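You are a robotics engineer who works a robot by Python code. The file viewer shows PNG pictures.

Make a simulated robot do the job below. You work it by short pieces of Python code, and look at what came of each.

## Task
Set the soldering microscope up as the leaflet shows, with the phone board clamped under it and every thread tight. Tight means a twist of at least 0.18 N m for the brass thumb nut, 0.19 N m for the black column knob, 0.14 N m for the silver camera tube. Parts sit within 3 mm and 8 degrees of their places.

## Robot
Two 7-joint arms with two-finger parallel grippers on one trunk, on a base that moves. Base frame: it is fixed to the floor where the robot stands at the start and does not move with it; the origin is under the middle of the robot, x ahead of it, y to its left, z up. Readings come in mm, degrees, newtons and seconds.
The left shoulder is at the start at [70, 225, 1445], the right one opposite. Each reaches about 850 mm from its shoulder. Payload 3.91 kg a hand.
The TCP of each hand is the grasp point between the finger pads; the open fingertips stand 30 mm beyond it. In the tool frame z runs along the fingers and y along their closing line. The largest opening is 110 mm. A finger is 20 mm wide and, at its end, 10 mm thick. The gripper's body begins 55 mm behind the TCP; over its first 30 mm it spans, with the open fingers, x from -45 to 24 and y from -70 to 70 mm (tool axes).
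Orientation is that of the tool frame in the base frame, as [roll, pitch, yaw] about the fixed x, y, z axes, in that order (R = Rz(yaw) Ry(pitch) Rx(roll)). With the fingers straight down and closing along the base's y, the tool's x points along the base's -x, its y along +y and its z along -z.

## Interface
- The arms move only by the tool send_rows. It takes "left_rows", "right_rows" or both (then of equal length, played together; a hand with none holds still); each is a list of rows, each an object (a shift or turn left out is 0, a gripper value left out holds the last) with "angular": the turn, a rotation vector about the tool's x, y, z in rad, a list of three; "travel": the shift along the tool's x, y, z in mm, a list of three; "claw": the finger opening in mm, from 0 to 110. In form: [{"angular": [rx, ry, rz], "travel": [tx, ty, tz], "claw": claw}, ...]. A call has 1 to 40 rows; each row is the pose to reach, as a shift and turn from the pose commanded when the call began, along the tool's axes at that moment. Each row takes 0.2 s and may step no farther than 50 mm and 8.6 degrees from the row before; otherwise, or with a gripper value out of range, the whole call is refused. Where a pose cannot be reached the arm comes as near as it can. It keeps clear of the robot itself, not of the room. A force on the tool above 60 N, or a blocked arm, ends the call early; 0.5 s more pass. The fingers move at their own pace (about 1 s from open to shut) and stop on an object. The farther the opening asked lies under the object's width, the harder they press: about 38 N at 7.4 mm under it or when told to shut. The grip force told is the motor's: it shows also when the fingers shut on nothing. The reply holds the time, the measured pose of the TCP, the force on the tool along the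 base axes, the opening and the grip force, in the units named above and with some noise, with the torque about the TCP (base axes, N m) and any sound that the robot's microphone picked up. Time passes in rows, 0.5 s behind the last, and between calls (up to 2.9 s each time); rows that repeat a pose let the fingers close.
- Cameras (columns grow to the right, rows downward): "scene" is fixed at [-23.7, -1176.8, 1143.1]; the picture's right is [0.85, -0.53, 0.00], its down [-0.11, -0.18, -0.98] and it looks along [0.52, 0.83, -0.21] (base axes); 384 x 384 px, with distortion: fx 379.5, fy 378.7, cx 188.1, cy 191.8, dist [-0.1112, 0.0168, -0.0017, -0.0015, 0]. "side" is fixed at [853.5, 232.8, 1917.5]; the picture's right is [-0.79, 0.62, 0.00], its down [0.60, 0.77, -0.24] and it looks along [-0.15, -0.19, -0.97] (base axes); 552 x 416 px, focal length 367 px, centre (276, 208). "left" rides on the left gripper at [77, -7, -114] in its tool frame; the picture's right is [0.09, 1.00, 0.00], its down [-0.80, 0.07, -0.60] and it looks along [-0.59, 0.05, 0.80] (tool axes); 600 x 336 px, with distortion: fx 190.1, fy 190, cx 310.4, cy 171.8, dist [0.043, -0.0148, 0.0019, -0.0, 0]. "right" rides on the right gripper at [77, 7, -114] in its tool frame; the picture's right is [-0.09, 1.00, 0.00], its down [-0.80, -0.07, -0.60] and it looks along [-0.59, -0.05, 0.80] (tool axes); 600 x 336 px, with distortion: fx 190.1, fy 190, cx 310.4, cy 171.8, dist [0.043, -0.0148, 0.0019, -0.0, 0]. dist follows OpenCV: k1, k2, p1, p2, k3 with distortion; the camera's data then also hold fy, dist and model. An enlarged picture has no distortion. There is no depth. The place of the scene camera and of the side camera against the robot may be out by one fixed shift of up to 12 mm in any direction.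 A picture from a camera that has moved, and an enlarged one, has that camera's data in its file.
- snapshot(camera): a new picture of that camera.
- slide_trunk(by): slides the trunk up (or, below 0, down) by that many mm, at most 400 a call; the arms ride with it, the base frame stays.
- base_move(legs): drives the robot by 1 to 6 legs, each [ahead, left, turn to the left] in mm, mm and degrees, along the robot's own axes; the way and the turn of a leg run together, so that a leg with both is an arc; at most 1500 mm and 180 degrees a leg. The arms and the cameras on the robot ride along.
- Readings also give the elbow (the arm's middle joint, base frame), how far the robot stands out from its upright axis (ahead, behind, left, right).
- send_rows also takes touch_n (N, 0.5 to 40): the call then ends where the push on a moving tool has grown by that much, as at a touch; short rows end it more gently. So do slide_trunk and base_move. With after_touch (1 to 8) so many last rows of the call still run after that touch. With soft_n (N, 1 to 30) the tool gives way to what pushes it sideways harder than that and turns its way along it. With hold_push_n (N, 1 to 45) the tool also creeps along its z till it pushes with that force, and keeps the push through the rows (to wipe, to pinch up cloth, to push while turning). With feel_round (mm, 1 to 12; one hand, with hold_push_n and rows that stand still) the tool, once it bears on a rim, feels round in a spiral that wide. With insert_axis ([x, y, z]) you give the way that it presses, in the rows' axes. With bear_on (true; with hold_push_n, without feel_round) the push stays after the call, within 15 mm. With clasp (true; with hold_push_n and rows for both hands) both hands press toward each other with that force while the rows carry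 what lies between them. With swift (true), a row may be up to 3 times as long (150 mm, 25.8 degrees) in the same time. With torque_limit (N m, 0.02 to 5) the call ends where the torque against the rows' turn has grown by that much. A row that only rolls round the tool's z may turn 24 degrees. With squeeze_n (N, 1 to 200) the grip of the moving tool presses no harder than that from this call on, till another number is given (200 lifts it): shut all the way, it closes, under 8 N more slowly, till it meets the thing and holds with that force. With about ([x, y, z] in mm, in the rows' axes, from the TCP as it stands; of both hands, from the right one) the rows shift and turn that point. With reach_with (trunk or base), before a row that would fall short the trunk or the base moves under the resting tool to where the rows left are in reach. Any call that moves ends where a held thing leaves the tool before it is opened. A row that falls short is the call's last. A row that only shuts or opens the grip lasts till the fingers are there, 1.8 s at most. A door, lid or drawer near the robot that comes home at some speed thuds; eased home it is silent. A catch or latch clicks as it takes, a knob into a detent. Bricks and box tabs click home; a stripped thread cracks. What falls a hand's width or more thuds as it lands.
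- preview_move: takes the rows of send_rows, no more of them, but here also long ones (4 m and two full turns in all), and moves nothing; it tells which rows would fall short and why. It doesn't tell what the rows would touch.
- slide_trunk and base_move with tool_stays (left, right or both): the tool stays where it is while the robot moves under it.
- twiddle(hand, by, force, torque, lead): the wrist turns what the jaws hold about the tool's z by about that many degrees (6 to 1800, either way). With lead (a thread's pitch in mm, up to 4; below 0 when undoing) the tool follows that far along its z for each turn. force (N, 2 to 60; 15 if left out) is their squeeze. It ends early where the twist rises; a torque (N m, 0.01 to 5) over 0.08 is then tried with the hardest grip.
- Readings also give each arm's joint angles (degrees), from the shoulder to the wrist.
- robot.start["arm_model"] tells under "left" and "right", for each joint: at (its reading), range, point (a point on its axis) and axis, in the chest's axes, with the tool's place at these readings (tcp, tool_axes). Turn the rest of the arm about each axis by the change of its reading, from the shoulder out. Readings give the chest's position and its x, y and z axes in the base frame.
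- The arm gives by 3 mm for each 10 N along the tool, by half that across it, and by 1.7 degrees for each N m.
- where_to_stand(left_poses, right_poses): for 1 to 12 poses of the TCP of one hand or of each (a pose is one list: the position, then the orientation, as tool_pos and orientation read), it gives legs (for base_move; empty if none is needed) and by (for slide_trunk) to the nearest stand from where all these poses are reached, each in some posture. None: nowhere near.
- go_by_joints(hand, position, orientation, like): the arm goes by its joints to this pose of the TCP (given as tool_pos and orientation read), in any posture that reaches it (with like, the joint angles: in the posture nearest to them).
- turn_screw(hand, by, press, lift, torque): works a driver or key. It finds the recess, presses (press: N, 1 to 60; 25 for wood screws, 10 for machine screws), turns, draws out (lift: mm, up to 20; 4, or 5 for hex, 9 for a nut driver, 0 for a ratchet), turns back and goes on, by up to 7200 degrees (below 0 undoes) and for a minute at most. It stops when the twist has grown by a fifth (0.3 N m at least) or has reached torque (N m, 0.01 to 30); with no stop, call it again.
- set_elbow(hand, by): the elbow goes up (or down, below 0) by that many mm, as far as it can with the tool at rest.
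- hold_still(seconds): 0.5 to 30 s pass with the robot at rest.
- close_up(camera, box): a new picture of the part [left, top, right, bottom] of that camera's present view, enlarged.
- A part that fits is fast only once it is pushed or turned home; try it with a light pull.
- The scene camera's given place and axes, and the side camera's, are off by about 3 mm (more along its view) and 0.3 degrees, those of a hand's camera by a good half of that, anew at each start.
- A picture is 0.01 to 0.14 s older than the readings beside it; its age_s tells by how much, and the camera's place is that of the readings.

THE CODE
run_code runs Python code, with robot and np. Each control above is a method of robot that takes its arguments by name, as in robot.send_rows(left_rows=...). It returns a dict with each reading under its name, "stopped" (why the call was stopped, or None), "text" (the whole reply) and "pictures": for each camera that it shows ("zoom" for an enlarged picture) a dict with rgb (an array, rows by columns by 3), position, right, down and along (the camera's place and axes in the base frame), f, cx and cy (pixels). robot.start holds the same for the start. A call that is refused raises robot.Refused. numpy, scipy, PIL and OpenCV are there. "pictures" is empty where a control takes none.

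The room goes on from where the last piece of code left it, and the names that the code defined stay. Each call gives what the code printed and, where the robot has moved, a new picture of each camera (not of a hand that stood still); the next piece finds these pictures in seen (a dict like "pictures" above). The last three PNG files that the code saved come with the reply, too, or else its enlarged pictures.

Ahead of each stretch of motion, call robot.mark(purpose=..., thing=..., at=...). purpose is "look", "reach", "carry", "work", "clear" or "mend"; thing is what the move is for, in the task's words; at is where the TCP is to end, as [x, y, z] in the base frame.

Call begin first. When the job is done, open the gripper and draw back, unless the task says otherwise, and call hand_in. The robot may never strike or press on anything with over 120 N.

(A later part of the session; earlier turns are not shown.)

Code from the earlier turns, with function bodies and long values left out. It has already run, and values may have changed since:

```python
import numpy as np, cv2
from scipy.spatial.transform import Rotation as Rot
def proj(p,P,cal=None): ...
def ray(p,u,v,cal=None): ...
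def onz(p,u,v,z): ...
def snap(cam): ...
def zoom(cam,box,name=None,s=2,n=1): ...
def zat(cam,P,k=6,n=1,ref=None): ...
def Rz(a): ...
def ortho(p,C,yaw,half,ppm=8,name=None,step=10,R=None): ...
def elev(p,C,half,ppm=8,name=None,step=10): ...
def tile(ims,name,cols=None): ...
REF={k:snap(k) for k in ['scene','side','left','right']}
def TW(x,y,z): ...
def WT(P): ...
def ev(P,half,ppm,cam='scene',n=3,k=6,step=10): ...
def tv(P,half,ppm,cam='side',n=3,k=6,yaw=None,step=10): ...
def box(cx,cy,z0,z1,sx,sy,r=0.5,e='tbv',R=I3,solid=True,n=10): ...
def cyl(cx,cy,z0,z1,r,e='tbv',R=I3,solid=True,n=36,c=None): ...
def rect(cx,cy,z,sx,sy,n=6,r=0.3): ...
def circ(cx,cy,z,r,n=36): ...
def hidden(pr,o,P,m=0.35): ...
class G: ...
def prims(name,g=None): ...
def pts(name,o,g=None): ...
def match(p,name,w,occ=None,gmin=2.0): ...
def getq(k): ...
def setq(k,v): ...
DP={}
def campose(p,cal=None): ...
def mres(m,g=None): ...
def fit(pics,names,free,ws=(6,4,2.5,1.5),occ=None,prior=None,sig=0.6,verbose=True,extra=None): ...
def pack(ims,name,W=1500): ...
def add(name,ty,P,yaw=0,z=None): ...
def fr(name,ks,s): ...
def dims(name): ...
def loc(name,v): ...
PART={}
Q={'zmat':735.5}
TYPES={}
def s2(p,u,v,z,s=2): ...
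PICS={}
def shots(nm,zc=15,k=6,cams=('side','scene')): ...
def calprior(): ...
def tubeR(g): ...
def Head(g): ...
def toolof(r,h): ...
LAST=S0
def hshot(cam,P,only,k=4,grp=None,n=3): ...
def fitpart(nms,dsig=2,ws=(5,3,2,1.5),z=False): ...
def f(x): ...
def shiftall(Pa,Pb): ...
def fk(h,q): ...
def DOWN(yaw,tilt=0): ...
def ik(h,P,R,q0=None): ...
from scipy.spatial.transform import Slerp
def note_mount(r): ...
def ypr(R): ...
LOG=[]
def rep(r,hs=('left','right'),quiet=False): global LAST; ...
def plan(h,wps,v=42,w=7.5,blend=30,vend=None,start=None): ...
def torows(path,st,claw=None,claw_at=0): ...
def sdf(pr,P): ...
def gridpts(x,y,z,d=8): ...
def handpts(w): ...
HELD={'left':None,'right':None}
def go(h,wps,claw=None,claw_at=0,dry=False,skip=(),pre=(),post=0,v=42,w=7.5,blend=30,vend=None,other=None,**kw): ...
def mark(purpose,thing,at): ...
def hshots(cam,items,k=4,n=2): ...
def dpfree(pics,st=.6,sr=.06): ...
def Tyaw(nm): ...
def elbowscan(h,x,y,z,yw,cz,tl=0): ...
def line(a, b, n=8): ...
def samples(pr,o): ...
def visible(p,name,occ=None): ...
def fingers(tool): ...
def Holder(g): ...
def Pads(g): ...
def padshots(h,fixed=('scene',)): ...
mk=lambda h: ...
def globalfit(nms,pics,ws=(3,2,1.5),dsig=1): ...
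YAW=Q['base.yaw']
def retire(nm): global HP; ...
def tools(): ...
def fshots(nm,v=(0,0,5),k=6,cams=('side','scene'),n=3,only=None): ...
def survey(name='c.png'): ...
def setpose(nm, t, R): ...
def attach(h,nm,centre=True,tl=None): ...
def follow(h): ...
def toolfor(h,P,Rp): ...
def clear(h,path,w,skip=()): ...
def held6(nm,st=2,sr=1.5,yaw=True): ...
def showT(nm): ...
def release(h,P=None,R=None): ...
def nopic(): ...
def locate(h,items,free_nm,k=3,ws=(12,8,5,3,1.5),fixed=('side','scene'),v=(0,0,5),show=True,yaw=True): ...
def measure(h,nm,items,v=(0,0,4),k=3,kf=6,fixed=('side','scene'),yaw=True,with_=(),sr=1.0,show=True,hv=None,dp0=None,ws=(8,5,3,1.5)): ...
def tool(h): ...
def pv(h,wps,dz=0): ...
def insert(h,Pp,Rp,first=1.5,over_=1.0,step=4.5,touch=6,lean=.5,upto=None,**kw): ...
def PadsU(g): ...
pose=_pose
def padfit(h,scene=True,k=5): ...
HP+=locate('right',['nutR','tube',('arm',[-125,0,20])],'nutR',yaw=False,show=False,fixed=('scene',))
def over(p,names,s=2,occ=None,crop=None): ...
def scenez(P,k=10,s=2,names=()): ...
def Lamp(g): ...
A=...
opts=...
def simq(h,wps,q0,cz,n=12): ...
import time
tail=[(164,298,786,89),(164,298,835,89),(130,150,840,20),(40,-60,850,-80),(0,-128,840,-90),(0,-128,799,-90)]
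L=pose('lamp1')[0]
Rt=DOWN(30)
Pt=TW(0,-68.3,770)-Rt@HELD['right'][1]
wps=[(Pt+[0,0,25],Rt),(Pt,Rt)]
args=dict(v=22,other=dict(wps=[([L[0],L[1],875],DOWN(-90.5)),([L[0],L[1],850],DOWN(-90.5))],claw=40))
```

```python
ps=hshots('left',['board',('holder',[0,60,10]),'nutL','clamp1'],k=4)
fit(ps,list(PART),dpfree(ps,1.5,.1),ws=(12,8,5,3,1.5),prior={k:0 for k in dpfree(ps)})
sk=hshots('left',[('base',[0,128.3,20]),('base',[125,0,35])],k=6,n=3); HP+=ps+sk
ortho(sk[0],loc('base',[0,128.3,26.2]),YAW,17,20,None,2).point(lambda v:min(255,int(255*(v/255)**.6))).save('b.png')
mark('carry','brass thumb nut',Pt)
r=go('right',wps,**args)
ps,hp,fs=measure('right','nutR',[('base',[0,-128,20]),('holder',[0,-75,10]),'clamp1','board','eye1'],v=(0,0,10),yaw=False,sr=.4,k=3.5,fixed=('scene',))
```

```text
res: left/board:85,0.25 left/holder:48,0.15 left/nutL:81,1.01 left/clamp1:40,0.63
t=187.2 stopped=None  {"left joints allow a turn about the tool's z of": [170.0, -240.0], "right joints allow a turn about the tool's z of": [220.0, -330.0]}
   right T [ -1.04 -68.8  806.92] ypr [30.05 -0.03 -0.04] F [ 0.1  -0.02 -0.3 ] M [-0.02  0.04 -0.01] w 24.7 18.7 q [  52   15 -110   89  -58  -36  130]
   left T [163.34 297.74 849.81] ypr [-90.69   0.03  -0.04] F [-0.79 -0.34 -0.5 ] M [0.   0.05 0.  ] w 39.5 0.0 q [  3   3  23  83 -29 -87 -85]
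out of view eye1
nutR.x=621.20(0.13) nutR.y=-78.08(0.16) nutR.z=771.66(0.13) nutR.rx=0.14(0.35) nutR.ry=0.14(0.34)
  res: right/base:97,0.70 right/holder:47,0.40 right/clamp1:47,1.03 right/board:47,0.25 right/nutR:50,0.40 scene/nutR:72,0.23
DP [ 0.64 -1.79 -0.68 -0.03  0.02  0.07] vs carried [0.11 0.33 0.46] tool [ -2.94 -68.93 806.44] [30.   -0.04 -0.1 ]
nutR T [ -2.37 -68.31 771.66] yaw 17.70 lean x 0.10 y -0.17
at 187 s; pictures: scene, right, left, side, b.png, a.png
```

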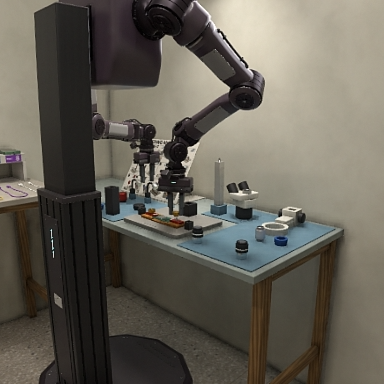

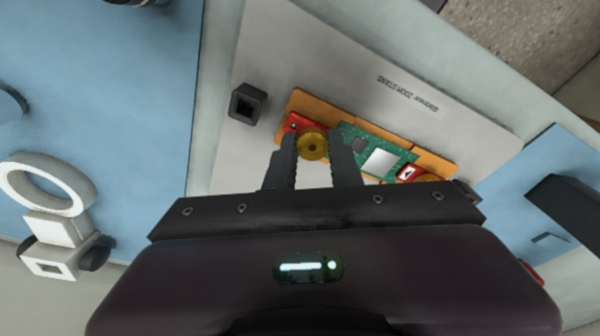

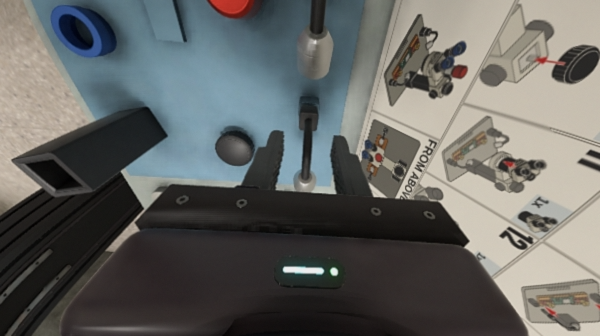

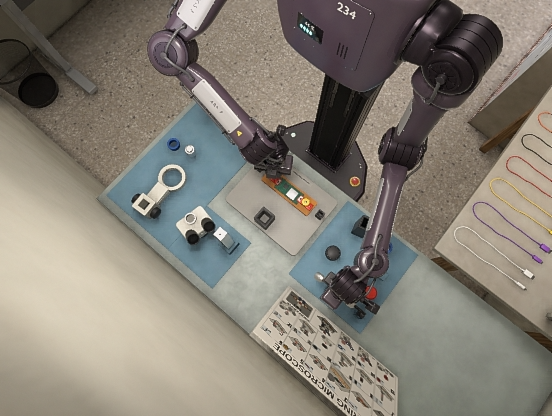

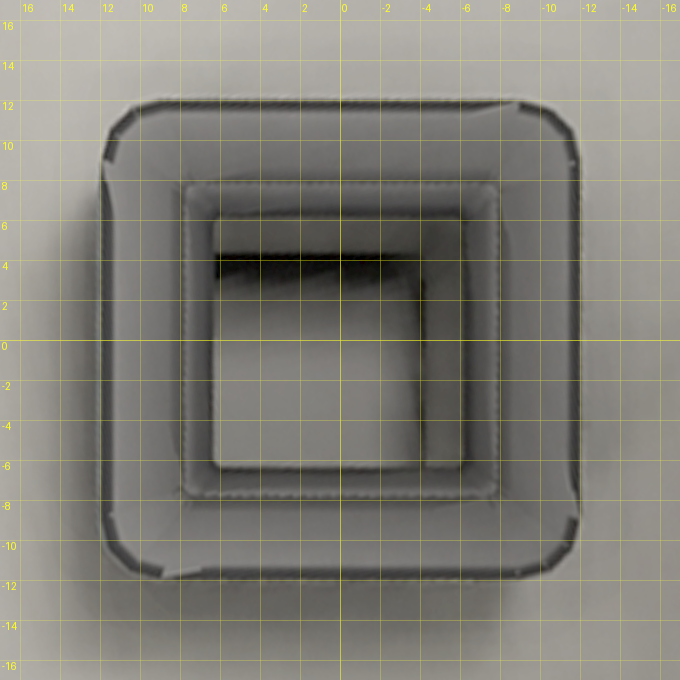

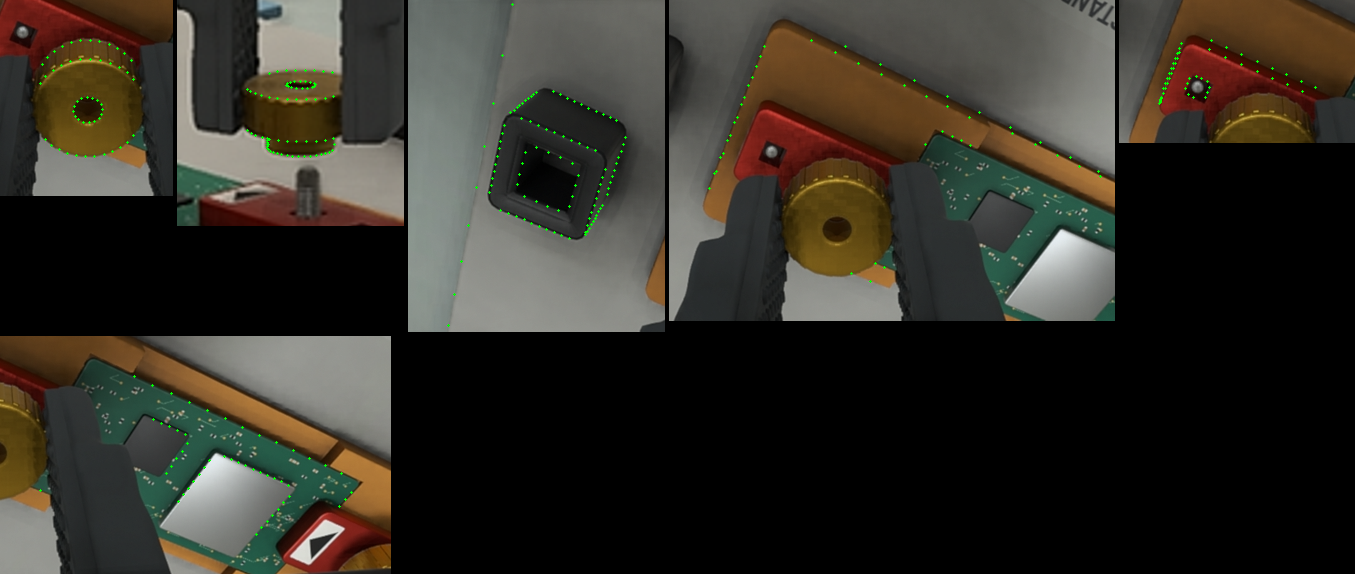

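```python
TYPES['Base']=lambda g:[box(g('cx'),0,-g('t'),0,g('w'),g('l'),12,'t',n=16)]+[box(0,s*g('sp'),0,g('sh'),g('ss'),g('ss'),3) for s in(1,-1)]+[rect(0,s*g('sp'),g('sh')-1.5,g('si'),g('si'),4) for s in(1,-1)]+[box(g('cc'),0,0,g('ch'),g('cs'),g('cs'),3),dict(rect(g('cc'),0,g('ch')-g('cf',2.5),g('ci'),g('ci')),up=3.5)]+[cyl(0,s*g('p'),0,g('ph'),g('pr'),'v',n=12) for s in(1,-1)]+[cyl(0,s*(g('p')+g('dp')),0,g('qh'),g('qr'),'v',n=12) for s in(1,-1)]
Q.update({'Base.ss':23.8,'Base.sh':26,'Base.cs':49.8,'Base.ch':45})
mark('carry','brass thumb nut',TW(0,-68.3,794))
r=insert('right',TW(0,-68.2,757),Rz(Q['nutR.yaw']),first=2.5,step=1.8,touch=4,lean=.3)
ps,hp,fs=measure('right','nutR',[('base',[0,-128,20]),('holder',[0,-75,10]),'board'],v=(0,0,10),yaw=False,sr=.4,k=3.5,fixed=('scene',),ws=(5,3,1.5))
```

```text
to go 14.7 lateral [2.37 0.11 0.  ]
t=189.8 stopped=stopped in row 11 (right hand): the force on the tool changed by as much as was asked; the commanded pose now lies on the row's line, as far along as the tool got  {"right joints allow a turn about the tool's z of": [210.0, -330.0], 'stopped in row 11 (right hand)': "the force on the tool changed by as much as was asked; the commanded pose now lies on the row's line, as far along as the tool got"}
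   right T [  1.2  -68.63 794.44] ypr [30.07 -0.06 -0.  ] F [ 0.01 -0.41 -1.6 ] M [0.01 0.02 0.04] w 24.7 18.2 q [  51   14 -110   86  -56  -36  128]
nutR T [  1.78 -68.07 759.65] yaw 17.77 lean x 0.08 y -0.07
nutR.x=623.45(0.13) nutR.y=-77.24(0.15) nutR.z=758.88(0.13) nutR.rx=0.04(0.35) nutR.ry=0.19(0.34)
  res: right/base:93,0.48 right/holder:48,0.42 right/board:46,0.16 right/nutR:50,0.51 scene/nutR:71,0.14
DP [ 0.88 -1.72 -0.12 -0.08 -0.01  0.12] vs carried [-0.27 -0.19  0.05] tool [ -0.34 -68.39 793.61] [29.97 -0.11 -0.1 ]
nutR T [  0.   -67.97 758.88] yaw 17.67 lean x 0.17 y -0.08
at 190 s; pictures: scene, right, side, a.png
```

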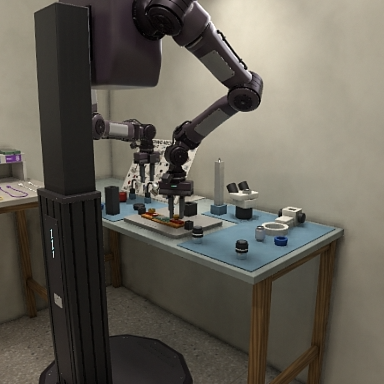

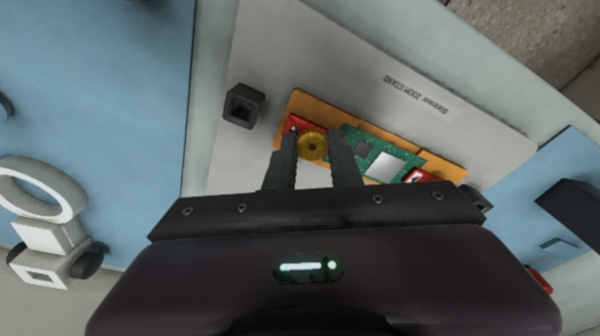

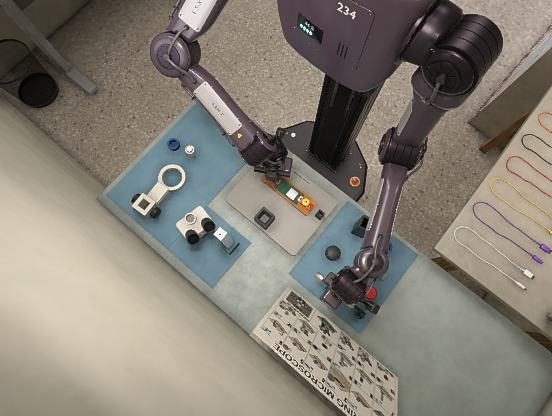

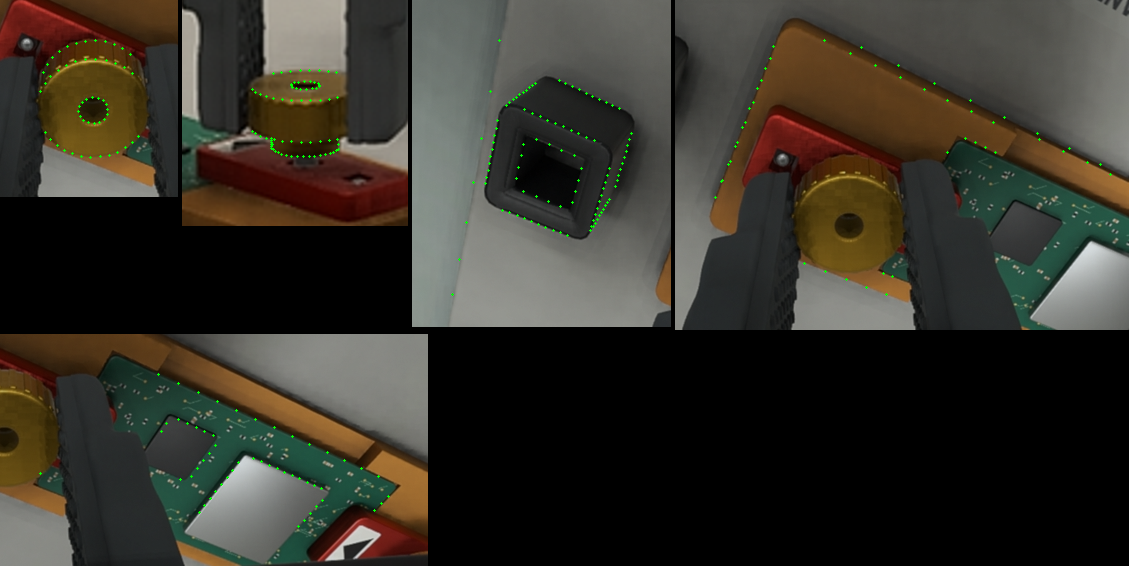

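```python
mark('work','brass thumb nut',TW(0,-68.3,790))
release('right',TW(0,-68.2,755),Rz(0))
r=rep(robot.twiddle(hand='right',by=1800,force=15,torque=0.26,lead=1.0),['right'])
if r['stopped'] is None:
    r=rep(robot.twiddle(hand='right',by=900,force=15,torque=0.26,lead=1.0),['right'])
p2=fshots('nutR',(0,0,8),cams=('scene',))
fit(p2,['nutR'],{'nutR.z':2},ws=(5,3,1.5)); showT('nutR')
scenez(TW(0,-20,760),k=6,s=2.2,names=['nutR','nutL']).save('a.png')
```

```text
t=254.8 stopped=None  {'left_mean force': [-0.35, 0.03, -0.04], 'right_mean force': [-0.93, 0.63, -0.48], 'fingers rolled': 1090.0, 'strokes': 7}
   right T [ -0.47 -68.46 791.93] ypr [-160.03    0.47    0.7 ] F [-0.42  0.4  -0.6 ] M [-0.02 -0.01  0.02] w 38.8 0.1 q [-16  -8 -38  85  54 -70 145]
t=332.3 stopped=None  {'left_mean force': [0.19, 0.19, 0.08], 'right_mean force': [-0.02, 0.08, 0.05], 'fingers rolled': 868.0, 'strokes': 6}
   right T [  0.78 -68.54 791.22] ypr [51.24 -0.39  0.45] F [-0.25  0.26  0.6 ] M [ 0.02 -0.   -0.02] w 39.2 0.1 q [ 19  19 -69  85 -59 -62  72]
nutR.z=754.80(0.10)
  res: scene/nutR:116,0.36
nutR T [ -0.  -68.2 754.8] yaw -12.25 lean x 0.00 y 0.00
at 332 s; pictures: scene, right, side, a.png
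```

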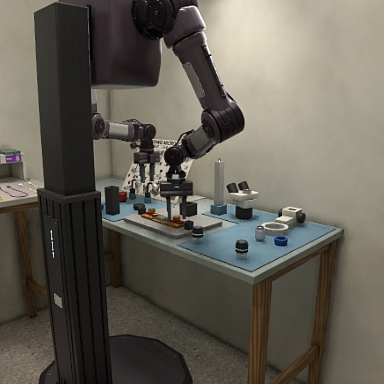

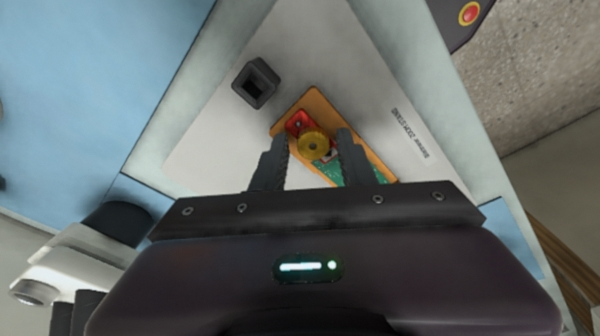

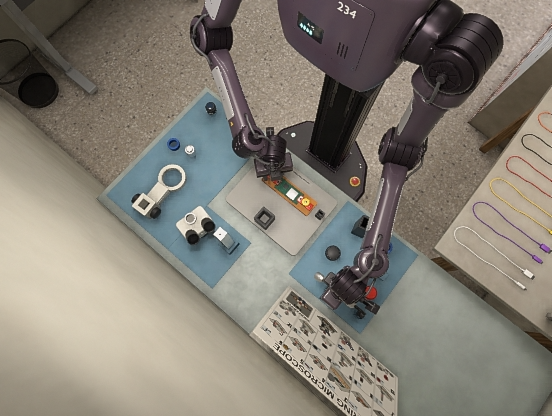

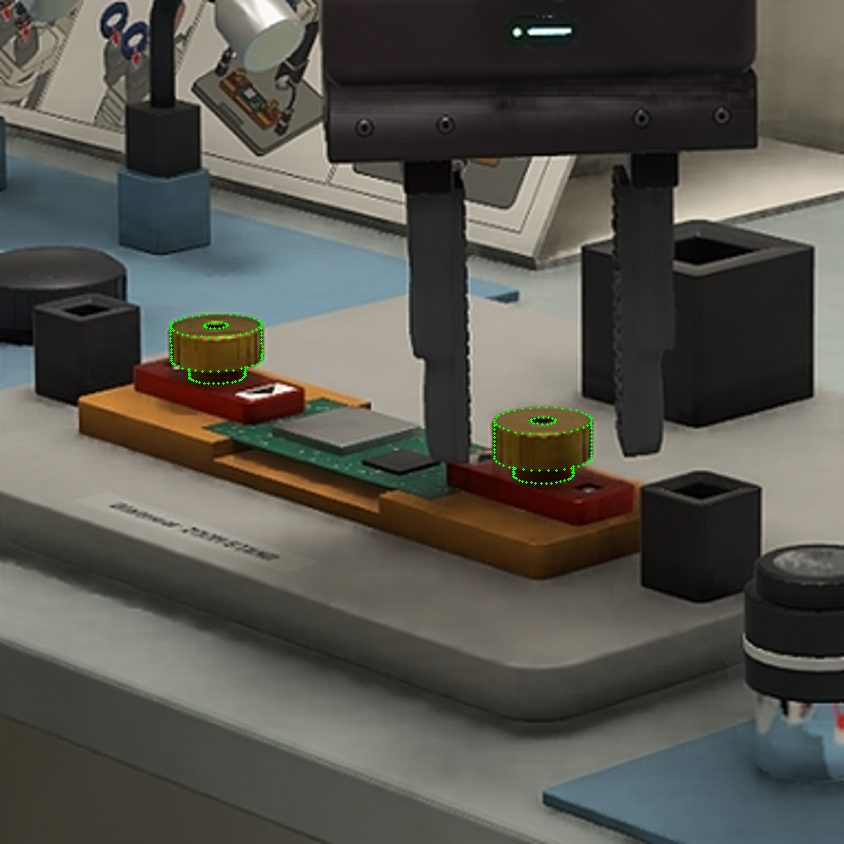

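```python
for l in LOG[-2:]: print([x for x in l['text'].split('\n') if not x.startswith(('left_','chest','trunk','stands','robot x'))])
nopic()
```

```text
['time: 254.8', 'right_tool_pos: [624.6, -77.0, 791.7]', 'right_orientation: [179.7, 0.6, 32.3]', 'right_force: [-0.5, 0.3, -0.6]', 'right_mean force: [-0.93, 0.63, -0.48]', 'right_torque: [-0.02, -0.01, 0.02]', 'right_grip_width: 38.8', 'right_gripper_force: 0.1', 'right_joint angles: [-16.2, -7.6, -38.3, 85.4, 53.5, -69.9, 144.7]', 'right_elbow: [391.0, -294.9, 1087.8]', 'fingers rolled: 1090.0', 'strokes: 7']
['time: 332.3', 'right_tool_pos: [624.0, -77.7, 791.9]', 'right_orientation: [-179.3, 0.0, -116.5]', 'right_force: [-0.3, 0.2, 0.6]', 'right_mean force: [-0.02, 0.08, 0.05]', 'right_torque: [0.02, 0.0, -0.02]', 'right_grip_width: 39.2', 'right_gripper_force: 0.1', 'right_joint angles: [19.0, 18.6, -68.7, 84.9, -58.8, -62.1, 72.3]', 'right_elbow: [580.9, -380.1, 1104.7]', 'fingers rolled: 868.0', 'strokes: 6']
at 332 s; pictures: a.png
```

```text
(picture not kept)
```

```python
mark('work','brass thumb nut',TW(0,-68.3,791))
r=rep(robot.send_rows(right_rows=[dict(claw=0)],squeeze_n=200),['right'])
r=rep(robot.twiddle(hand='right',by=120,force=25,torque=0.26,lead=1.0),['right'])
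print(r['text'].split('chest axes')[1]); nopic()
```

```text
t=333.1 stopped=None  {'left_mean force': [0.46, -0.01, 0.14], 'right_mean force': [-0.66, 0.11, -0.1], "right joints allow a turn about the tool's z of": [230.0, -310.0]}
   right T [  0.34 -68.24 791.77] ypr [51.29 -0.37  0.61] F [-0.8   0.07 -0.6 ] M [0.01 0.04 0.01] w 24.9 38.1 q [ 19  19 -68  85 -59 -62  72]
t=345.4 stopped=the twist at the wrist rose to the torque asked for  {'left_mean force': [0.11, 0.0, 0.07], 'right_mean force': [-0.32, 0.25, 0.34], 'fingers rolled': 21.0, 'strokes': 2}
   right T [  1.8  -68.76 793.16] ypr [20.65 -0.01  0.39] F [-0.54 -0.6   0.4 ] M [-0.01 -0.01 -0.01] w 39.5 0.1 q [ 10  17 -58  86 -54 -69  89]
: [[0.9767, 0.2144, -0.0027], [-0.2144, 0.9767, -0.0008], [0.0025, 0.0013, 1.0]]
fingers rolled: 21.0
strokes: 2
stopped: the twist at the wrist rose to the torque asked for
at 345 s; pictures: scene, right, side, a.png
```

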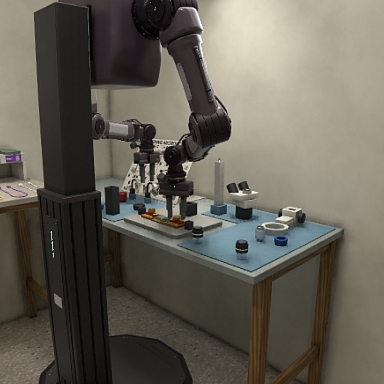

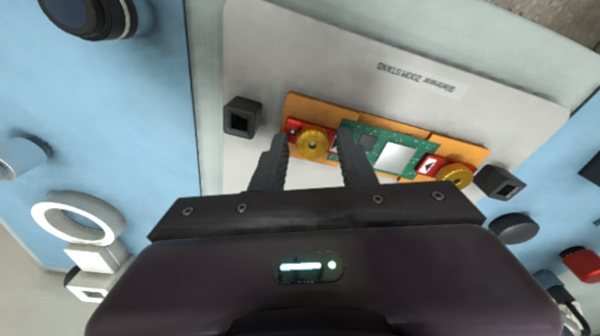

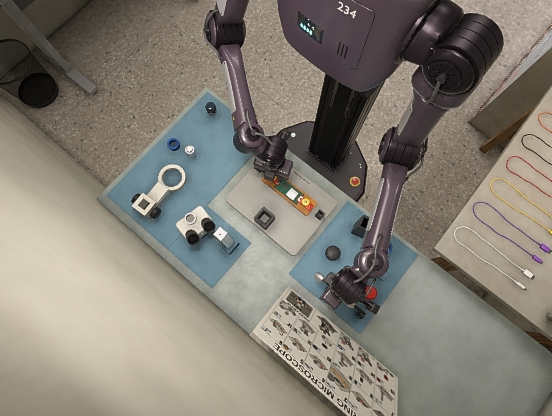

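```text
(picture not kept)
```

```python
setpose('nutR',TW(0,-68.2,754.9),Rz(0))
ps=hshots('left',['knob',('sleeve',[0,0,55]),'cupL',('lamp1',[0,0,15]),'lst1'],k=3)
fit(ps,list(PART),{**dpfree(ps,1.5,.1)},ws=(12,8,5,3,1.5),prior={k:0 for k in dpfree(ps)})
fs=fshots('lamp1',(20,0,25),only=['lamp1','lst1'])
fit(ps+fs,list(PART),{**dpfree(ps,1.5,.1),**fr('lamp1','x y yaw',1)},ws=(3,1.5),prior={k:0 for k in dpfree(ps)}); showT('lamp1'); print(WT(tool('left')[0]))
t,R=tool('right'); L=pose('lamp1')[0]; A=loc('arm',[-53,0,0]); Ra=DOWN(Tyaw('arm'))
wps=[(t+[0,0,60],R),([A[0],A[1],860],Ra),([A[0],A[1],805],Ra)]
args=dict(claw=64,claw_at=.9,other=dict(wps=[([L[0],L[1],786],DOWN(Tyaw('lamp1')))],v=12,skip=['lamp1']))
go('right',wps,dry=True,**args)
pack([over(p,p['only'],1 if p['cam']=='left' else 2,crop=25) for p in ps[3:]+fs],'a.png')
```

```text
res: left/knob:59,0.54 left/sleeve:103,0.58 left/cupL:127,0.14 left/lamp1:82,0.74 left/lst1:65,0.41
lamp1.x=705.88(0.09) lamp1.y=314.64(0.13) lamp1.yaw=-78.34(0.16)
  res: left/knob:60,0.55 left/sleeve:102,0.55 left/cupL:127,0.16 left/lamp1:79,0.51 left/lst1:65,0.31 side/lamp1:36,0.38 scene/lamp1:103,0.40 scene/lst1:63,0.23
lamp1 T [163.69 297.51 750.7 ] yaw -90.59 lean x 0.00 y 0.00
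[164.02 296.68 849.91]
right 15 rows; clear base:12 arm:17 nutR:18 clamp1:20 board:24 holder:27
left 9 rows; clear lst1:10 mat:32 lamp2:41 leaflet:53 knob:59 cam:73
   every row is in reach
at 345 s; pictures: scene, side, a.png
```

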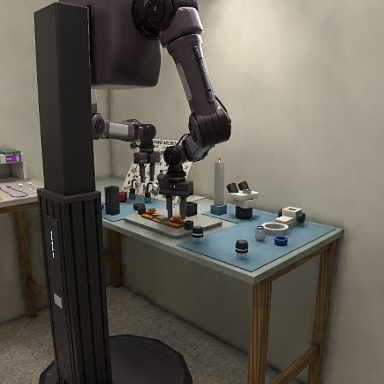

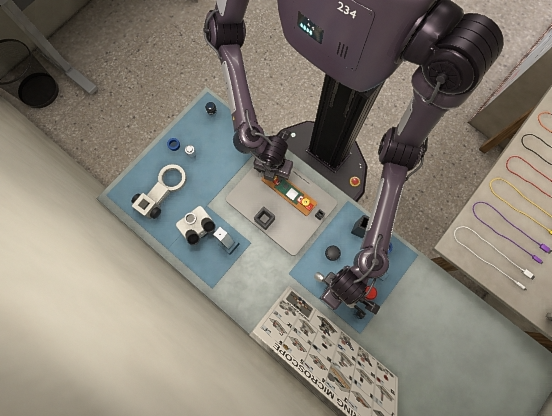

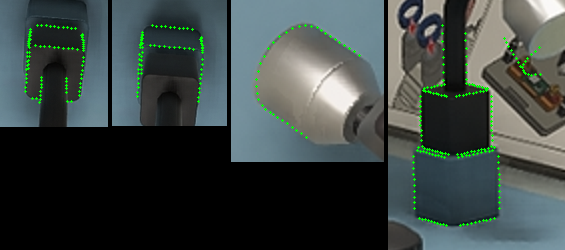

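```python
mark('reach','lamp',[L[0],L[1],786])
r=go('right',wps,**args)
ps=hshots('left',['knob',('sleeve',[0,0,55]),'cam',('lamp1',[0,0,15]),'lst1'],k=3)
fit(ps,list(PART),{**dpfree(ps,1.5,.1)},ws=(12,8,5,3,1.5),prior={k:0 for k in dpfree(ps)})
t,R=tool('left'); print(R.T@(pose('lamp1')[0]-t),ypr(R))
pack([over(p,p['only'],1.3,crop=45) for p in ps[-2:]]+[scenez(loc('lamp1',[20,0,40]),k=8,s=1.6,names=['lamp1'])],'a.png')
```

```text
t=349.4 stopped=None  {"left joints allow a turn about the tool's z of": [210.0, -160.0], "right joints allow a turn about the tool's z of": [320.0, -310.0]}
   right T [ 283.21 -325.87  805.67] ypr [ 4.15 -0.17 -0.15] F [ 0.02  0.1  -0.9 ] M [ 0.01 -0.01  0.02] w 64.7 0.1 q [ 33  14 -13  38 -43 -62  39]
   left T [165.25 297.91 787.  ] ypr [-90.62  -0.04  -0.04] F [ 0.19  0.88 -0.5 ] M [-0.01 -0.02  0.04] w 39.5 0.1 q [  4   8  17  70 -25 -75 -84]
out of view cam

  res: left/knob:43,0.63 left/sleeve:34,0.23 left/lamp1:73,0.42 left/lst1:52,0.67
[-0.43  0.02 35.89] [-90.55  -0.03   0.  ]
at 349 s; pictures: scene, right, left, side, a.png
```

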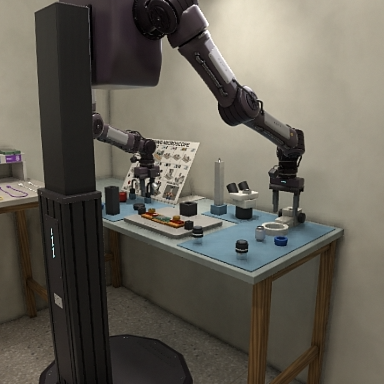

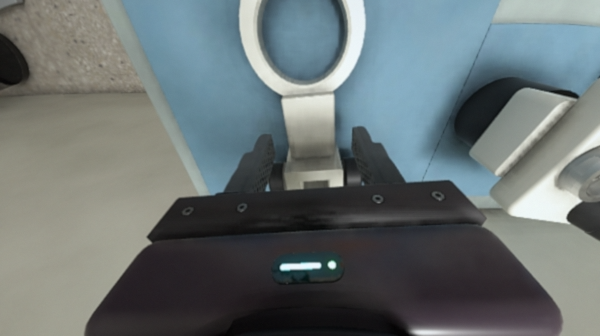

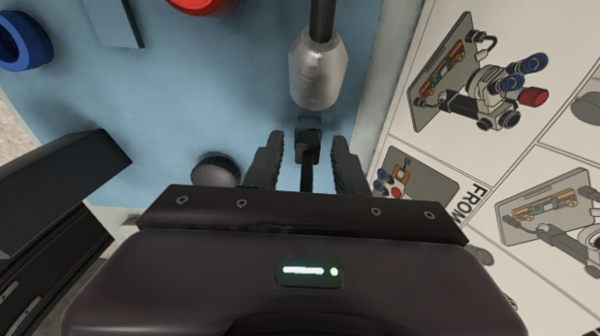

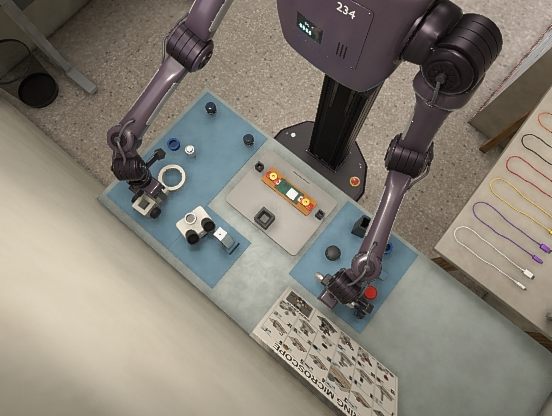

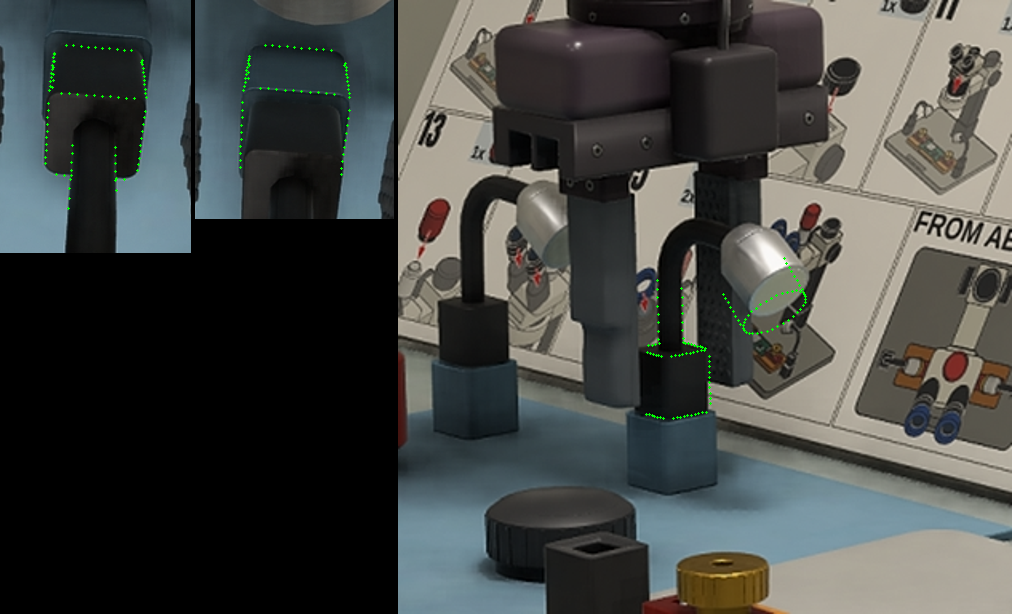

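```python
Q['Lamp.hz']=57.5;Q['Lamp.hx']=51.5
pl=fshots('lamp1',(30,0,40),cams=('scene',))+[p for p in PICS['lamp1'] if p['cam']=='side']+[p for p in PICS['lamp2'] if p['cam'] in('side','scene')]+hshots('left',[('lamp2',[50,0,55])],k=3)
fit(pl,['lamp1','lamp2'],{k:2 for k in['Lamp.hz','Lamp.hx','Lamp.tilt','Lamp.hl','Lamp.hr']},ws=(5,3,1.5))
r=rep(robot.send_rows(left_rows=[dict(claw=0)],squeeze_n=200),['left'])
attach('left','lamp1',tl=(t,R)); HELD['left'][1][1]=0
Pt,Rt=toolfor('left',TW(0.1,128.3,794),Rz(YAW-90))
wps=[(t+[0,0,36],R),(t+[0,0,66],R),(Pt+[0,0,14],Rt),(Pt,Rt)]
go('left',wps,dry=True,v=25)
nopic()
```

```text
Lamp.hz=57.14(0.57) Lamp.hx=52.80(0.71) Lamp.tilt=127.67(0.91) Lamp.hl=18.20(1.79) Lamp.hr=11.68(0.07)
  res: scene/lamp1:113,0.39 side/lamp1:77,0.68 side/lamp2:76,0.66 scene/lamp2:140,0.54 left/lamp2:22,0.96
t=350.4 stopped=None  {'left_mean force': [0.05, 0.18, -0.01], 'right_mean force': [-0.21, -0.07, 0.04], "left joints allow a turn about the tool's z of": [210.0, -160.0]}
   left T [165.7  298.18 784.89] ypr [-90.51   0.14   0.02] F [ 0.49 -0.11  0.5 ] M [ 0.   -0.03 -0.02] w 19.2 37.9 q [  4   8  17  70 -25 -75 -84]
lamp1 in tool [-0.43  0.02 35.89]
left 16 rows; clear *lst1:-7 *base:10 lst1:12 *mat:12 *clamp2:34 *holder:35
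   every row is in reach
at 350 s; pictures: scene, left, side, a.png
```

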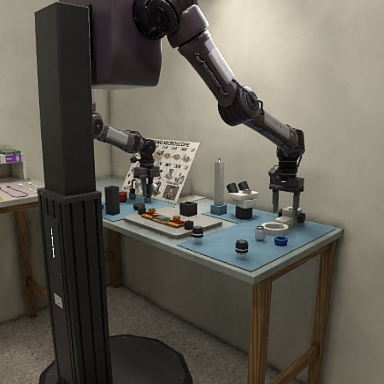

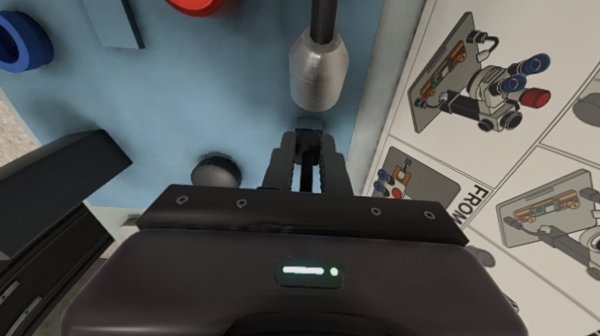

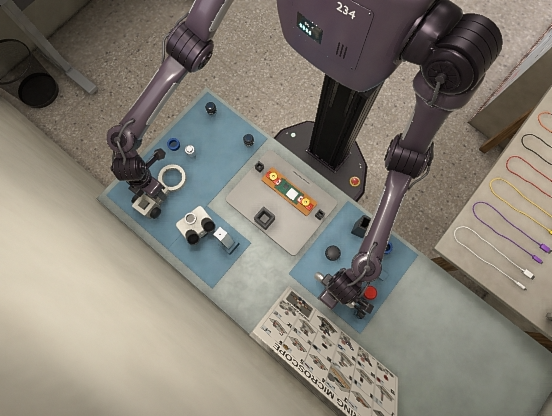

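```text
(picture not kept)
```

```python
KNOWN={}
_tool2=tool
def tool(h):
    k=KNOWN.get(h)
    if k and k[0]==len(LOG) and '%s%d'%(h[0],len(LOG)) not in DP: return k[1][0].copy(),k[1][1].copy()
    return _tool2(h)
def keep(h,tl): KNOWN[h]=(len(LOG),tl)
keep('left',(t,R))
mark('carry','lamp',Pt)
r=go('left',wps,v=25)
z=zat('scene',TW(0,128,785),k=10,n=4,ref=REF['scene'])
im=elev(z,TW(0.1,128.3,780),(30,30),11,None,5)
ps,hp,fs=measure('left','lamp1',[('base',[0,128,20]),('holder',[0,75,10]),'nutL','knob',('sleeve',[0,0,55])],v=(0,0,5),sr=.5,k=3.5)
im.save('b.png')
```

```text
t=354.1 stopped=None  {"left joints allow a turn about the tool's z of": [200.0, -140.0]}
   left T [ -0.5  129.75 830.04] ypr [-89.98   0.08  -0.25] F [ 0.03  0.61 -0.6 ] M [ 0.02  0.01 -0.02] w 19.2 38.3 q [-30   9  -8 110 -20 -78 -59]
out of view knob
out of view sleeve
lamp1.x=581.20(0.09) lamp1.y=114.74(0.14) lamp1.z=794.50(0.14) lamp1.rx=0.49(0.18) lamp1.ry=-0.05(0.15) lamp1.yaw=-77.40(0.20)
  res: left/base:92,0.41 left/nutL:23,0.88 left/lamp1:69,0.36 side/lamp1:29,0.22 scene/lamp1:95,0.29
DP [-0.09  0.59  1.12  0.02 -0.05  0.07] vs carried [0.08 0.21 1.08] tool [ -0.6  128.63 829.47] [-90.06   0.08  -0.27]
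lamp1 T [ -0.56 128.61 794.5 ] yaw -89.65 lean x -0.15 y -0.47
at 354 s; pictures: scene, left, side, a.png, b.png
```

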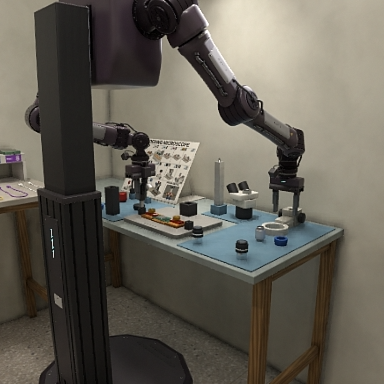

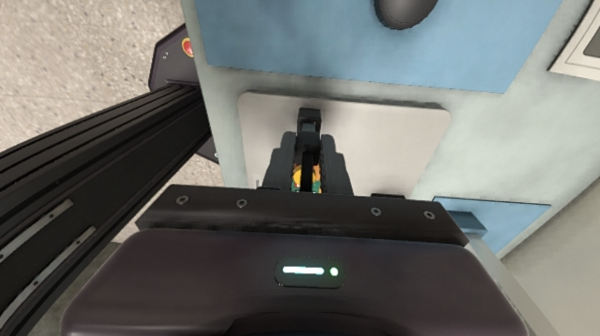

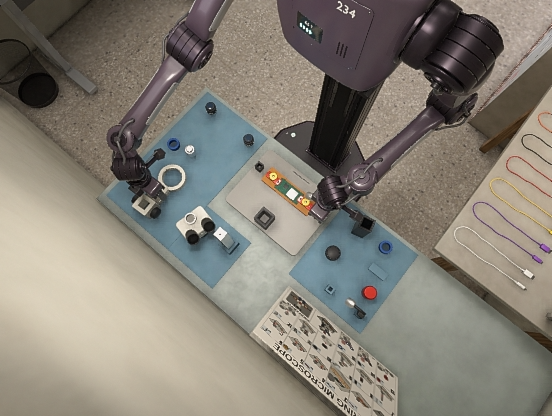

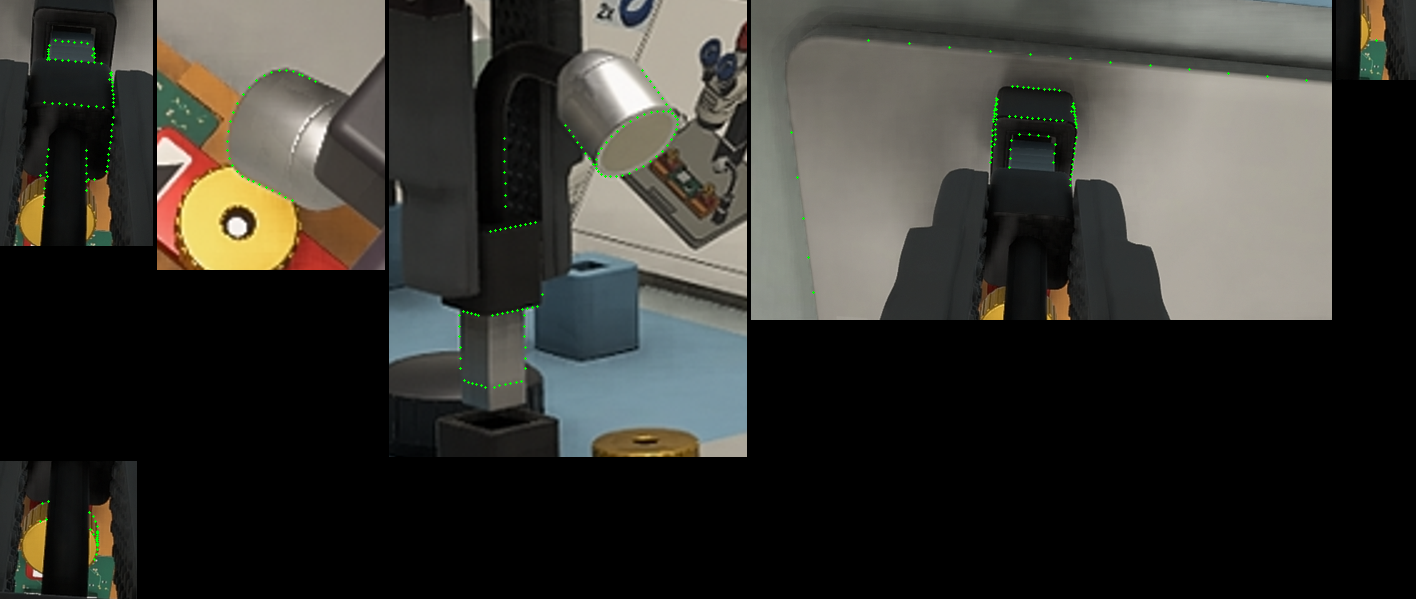

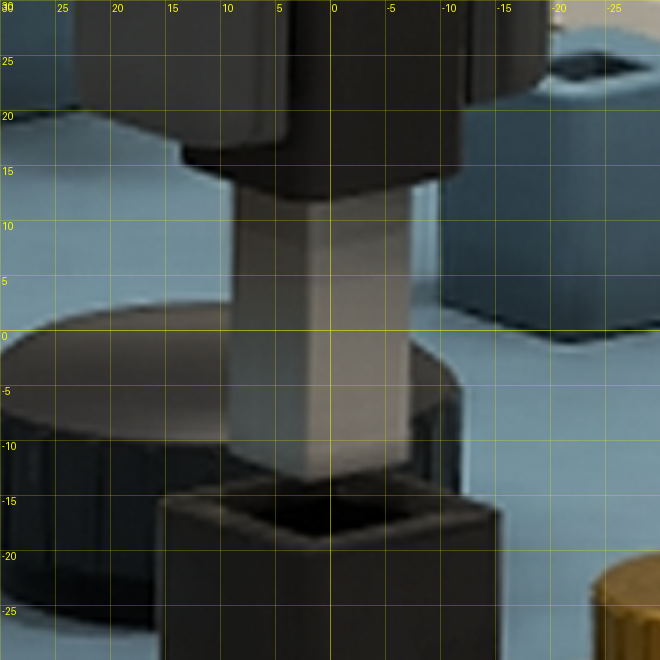

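```python
Q['Lamp.pl']=25.8;Q['Lamp.ps']=11.8
mark('carry','lamp',TW(0,128.3,799))
r=insert('left',TW(0.1,128.3,764),Rz(YAW-90),first=2,over_=1.5,touch=8,lean=.7)
ps,hp,fs=measure('left','lamp1',[('base',[0,128,20]),'nutL'],v=(0,0,15),sr=.5,k=3.5,fixed=('scene',),ws=(5,3,1.5))
```

```text
to go 30.5 lateral [ 0.66 -0.31  0.  ]
t=356.9 stopped=stopped in row 10 (left hand): the force on the tool changed by as much as was asked; the commanded pose now lies on the row's line, as far along as the tool got  {"left joints allow a turn about the tool's z of": [240.0, -110.0], 'stopped in row 10 (left hand)': "the force on the tool changed by as much as was asked; the commanded pose now lies on the row's line, as far along as the tool got"}
   left T [  1.83 128.92 798.64] ypr [-90.52   0.21   0.26] F [-1.36 -0.62  0.9 ] M [-0.02  0.08 -0.03] w 19.2 38.2 q [-28  10  -9 104 -17 -74 -62]
lamp1 T [  1.79 128.58 763.67] yaw -90.10 lean x -0.02 y 0.06
lamp1.x=582.03(0.15) lamp1.y=114.51(0.17) lamp1.z=764.45(0.20) lamp1.rx=-0.05(0.23) lamp1.ry=-0.01(0.23) lamp1.yaw=-77.69(0.24)
  res: left/base:52,0.40 left/lamp1:59,0.41 scene/lamp1:79,0.46
DP [-1.57  0.63  0.13  0.01 -0.03  0.02] vs carried [-0.02 -0.19 -0.69] tool [  0.23 128.23 798.9 ] [-90.55   0.23   0.25]
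lamp1 T [  0.2  128.21 764.45] yaw -89.94 lean x -0.00 y 0.05
at 357 s; pictures: scene, left, side, a.png
```

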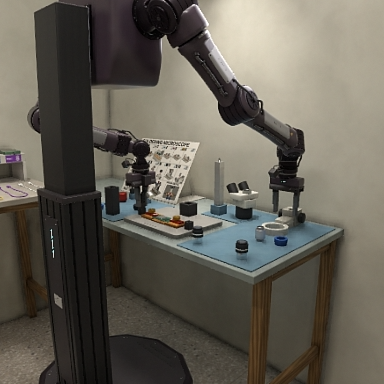

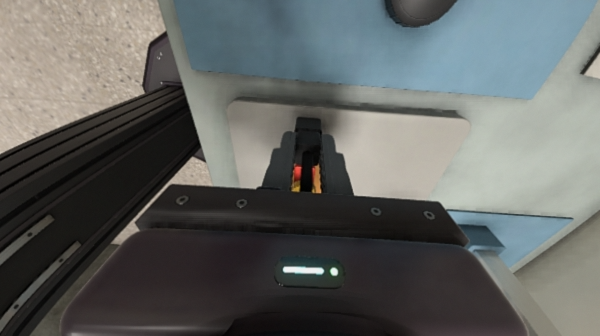

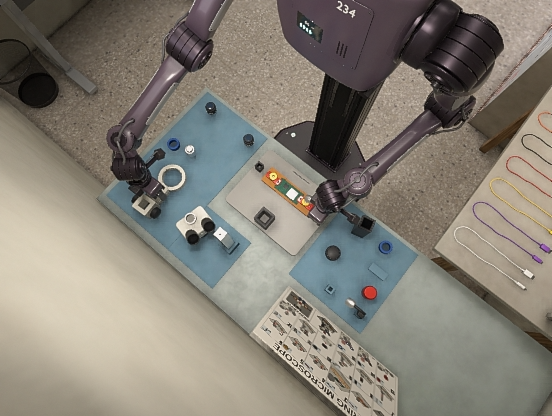

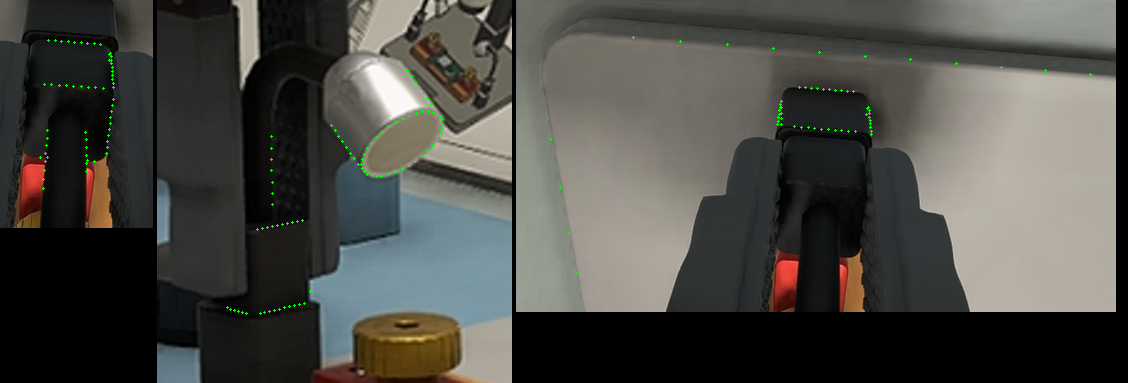

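```python
release('left',TW(0.1,128.3,764.1),Rz(YAW-90))
t,R=tool('left'); L=pose('lamp2')[0]; Rg=DOWN(Tyaw('lamp2')+180)
wps=[(t+[0,0,92],R),(TW(95,290,885),DOWN(10)),([L[0],L[1],880],DOWN(85)),([L[0],L[1],815],Rg)]
args=dict(pre=[dict(claw=40)]*3,claw=40,w=8)
go('left',wps,dry=True,**args); nopic()
```

```text
left 32 rows; clear lamp1:10 lamp2:15 base:19 cam:26 lst2:36 clamp2:37
   every row is in reach
at 357 s; pictures: scene, side, a.png
```

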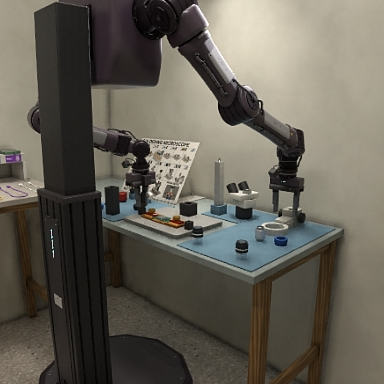

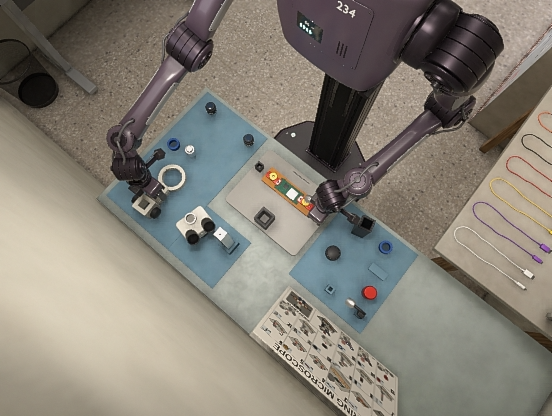

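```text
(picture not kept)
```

```python
mark('reach','lamp',[L[0],L[1],786])
r=go('left',wps,**args)
ps=hshots('left',['cam','lst1','knob',('lamp2',[0,0,15]),('lamp2',[45,0,55]),'lst2'],k=3)
fit(ps,list(PART),{**dpfree(ps,1.5,.1)},ws=(12,8,5,3,1.5),prior={k:0 for k in dpfree(ps)})
fs=fshots('lamp2',(20,0,25),only=['lamp2','lst2'])
fit(ps+fs,list(PART),{**dpfree(ps,1.5,.1),**fr('lamp2','x y yaw',1),**fr('lst2','x y yaw',2)},ws=(4,3,1.5),prior={k:0 for k in dpfree(ps)}); showT('lamp2');showT('lst2'); print(WT(tool('left')[0]))
pack([over(p,p['only'],1 if p['cam']=='left' else 2,crop=25) for p in ps+fs],'a.png')
```

```text
t=364.1 stopped=None  {"left joints allow a turn about the tool's z of": [340.0, -260.0]}
   left T [164.28 413.71 814.73] ypr [89.47 -0.07  0.52] F [ 0.26 -0.67 -0.5 ] M [-0.   -0.01 -0.02] w 40.0 0.1 q [ 19   3  36  62  35 -76  20]
out of view lst1
out of view knob

  res: left/cam:65,0.60 left/lamp2:63,0.66 left/lamp2:82,0.69 left/lst2:38,0.53
lamp2.x=681.48(0.11) lamp2.y=427.64(0.13) lamp2.yaw=-77.80(0.13) lst2.x=681.49(0.12) lst2.y=427.99(0.19) lst2.yaw=12.34(0.80)
  res: left/cam:66,0.70 left/lamp2:65,0.79 left/lamp2:94,0.79 left/lst2:38,0.37 side/lamp2:25,1.10 side/lst2:23,0.66 scene/lamp2:136,0.50 scene/lst2:63,0.21
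lamp2 T [163.81 413.12 750.7 ] yaw -90.04 lean x 0.00 y 0.00
lst2 T [163.9  413.45 723.93] yaw 0.09 lean x 0.00 y 0.00
[163.38 416.57 815.02]
at 364 s; pictures: scene, left, side, a.png
```

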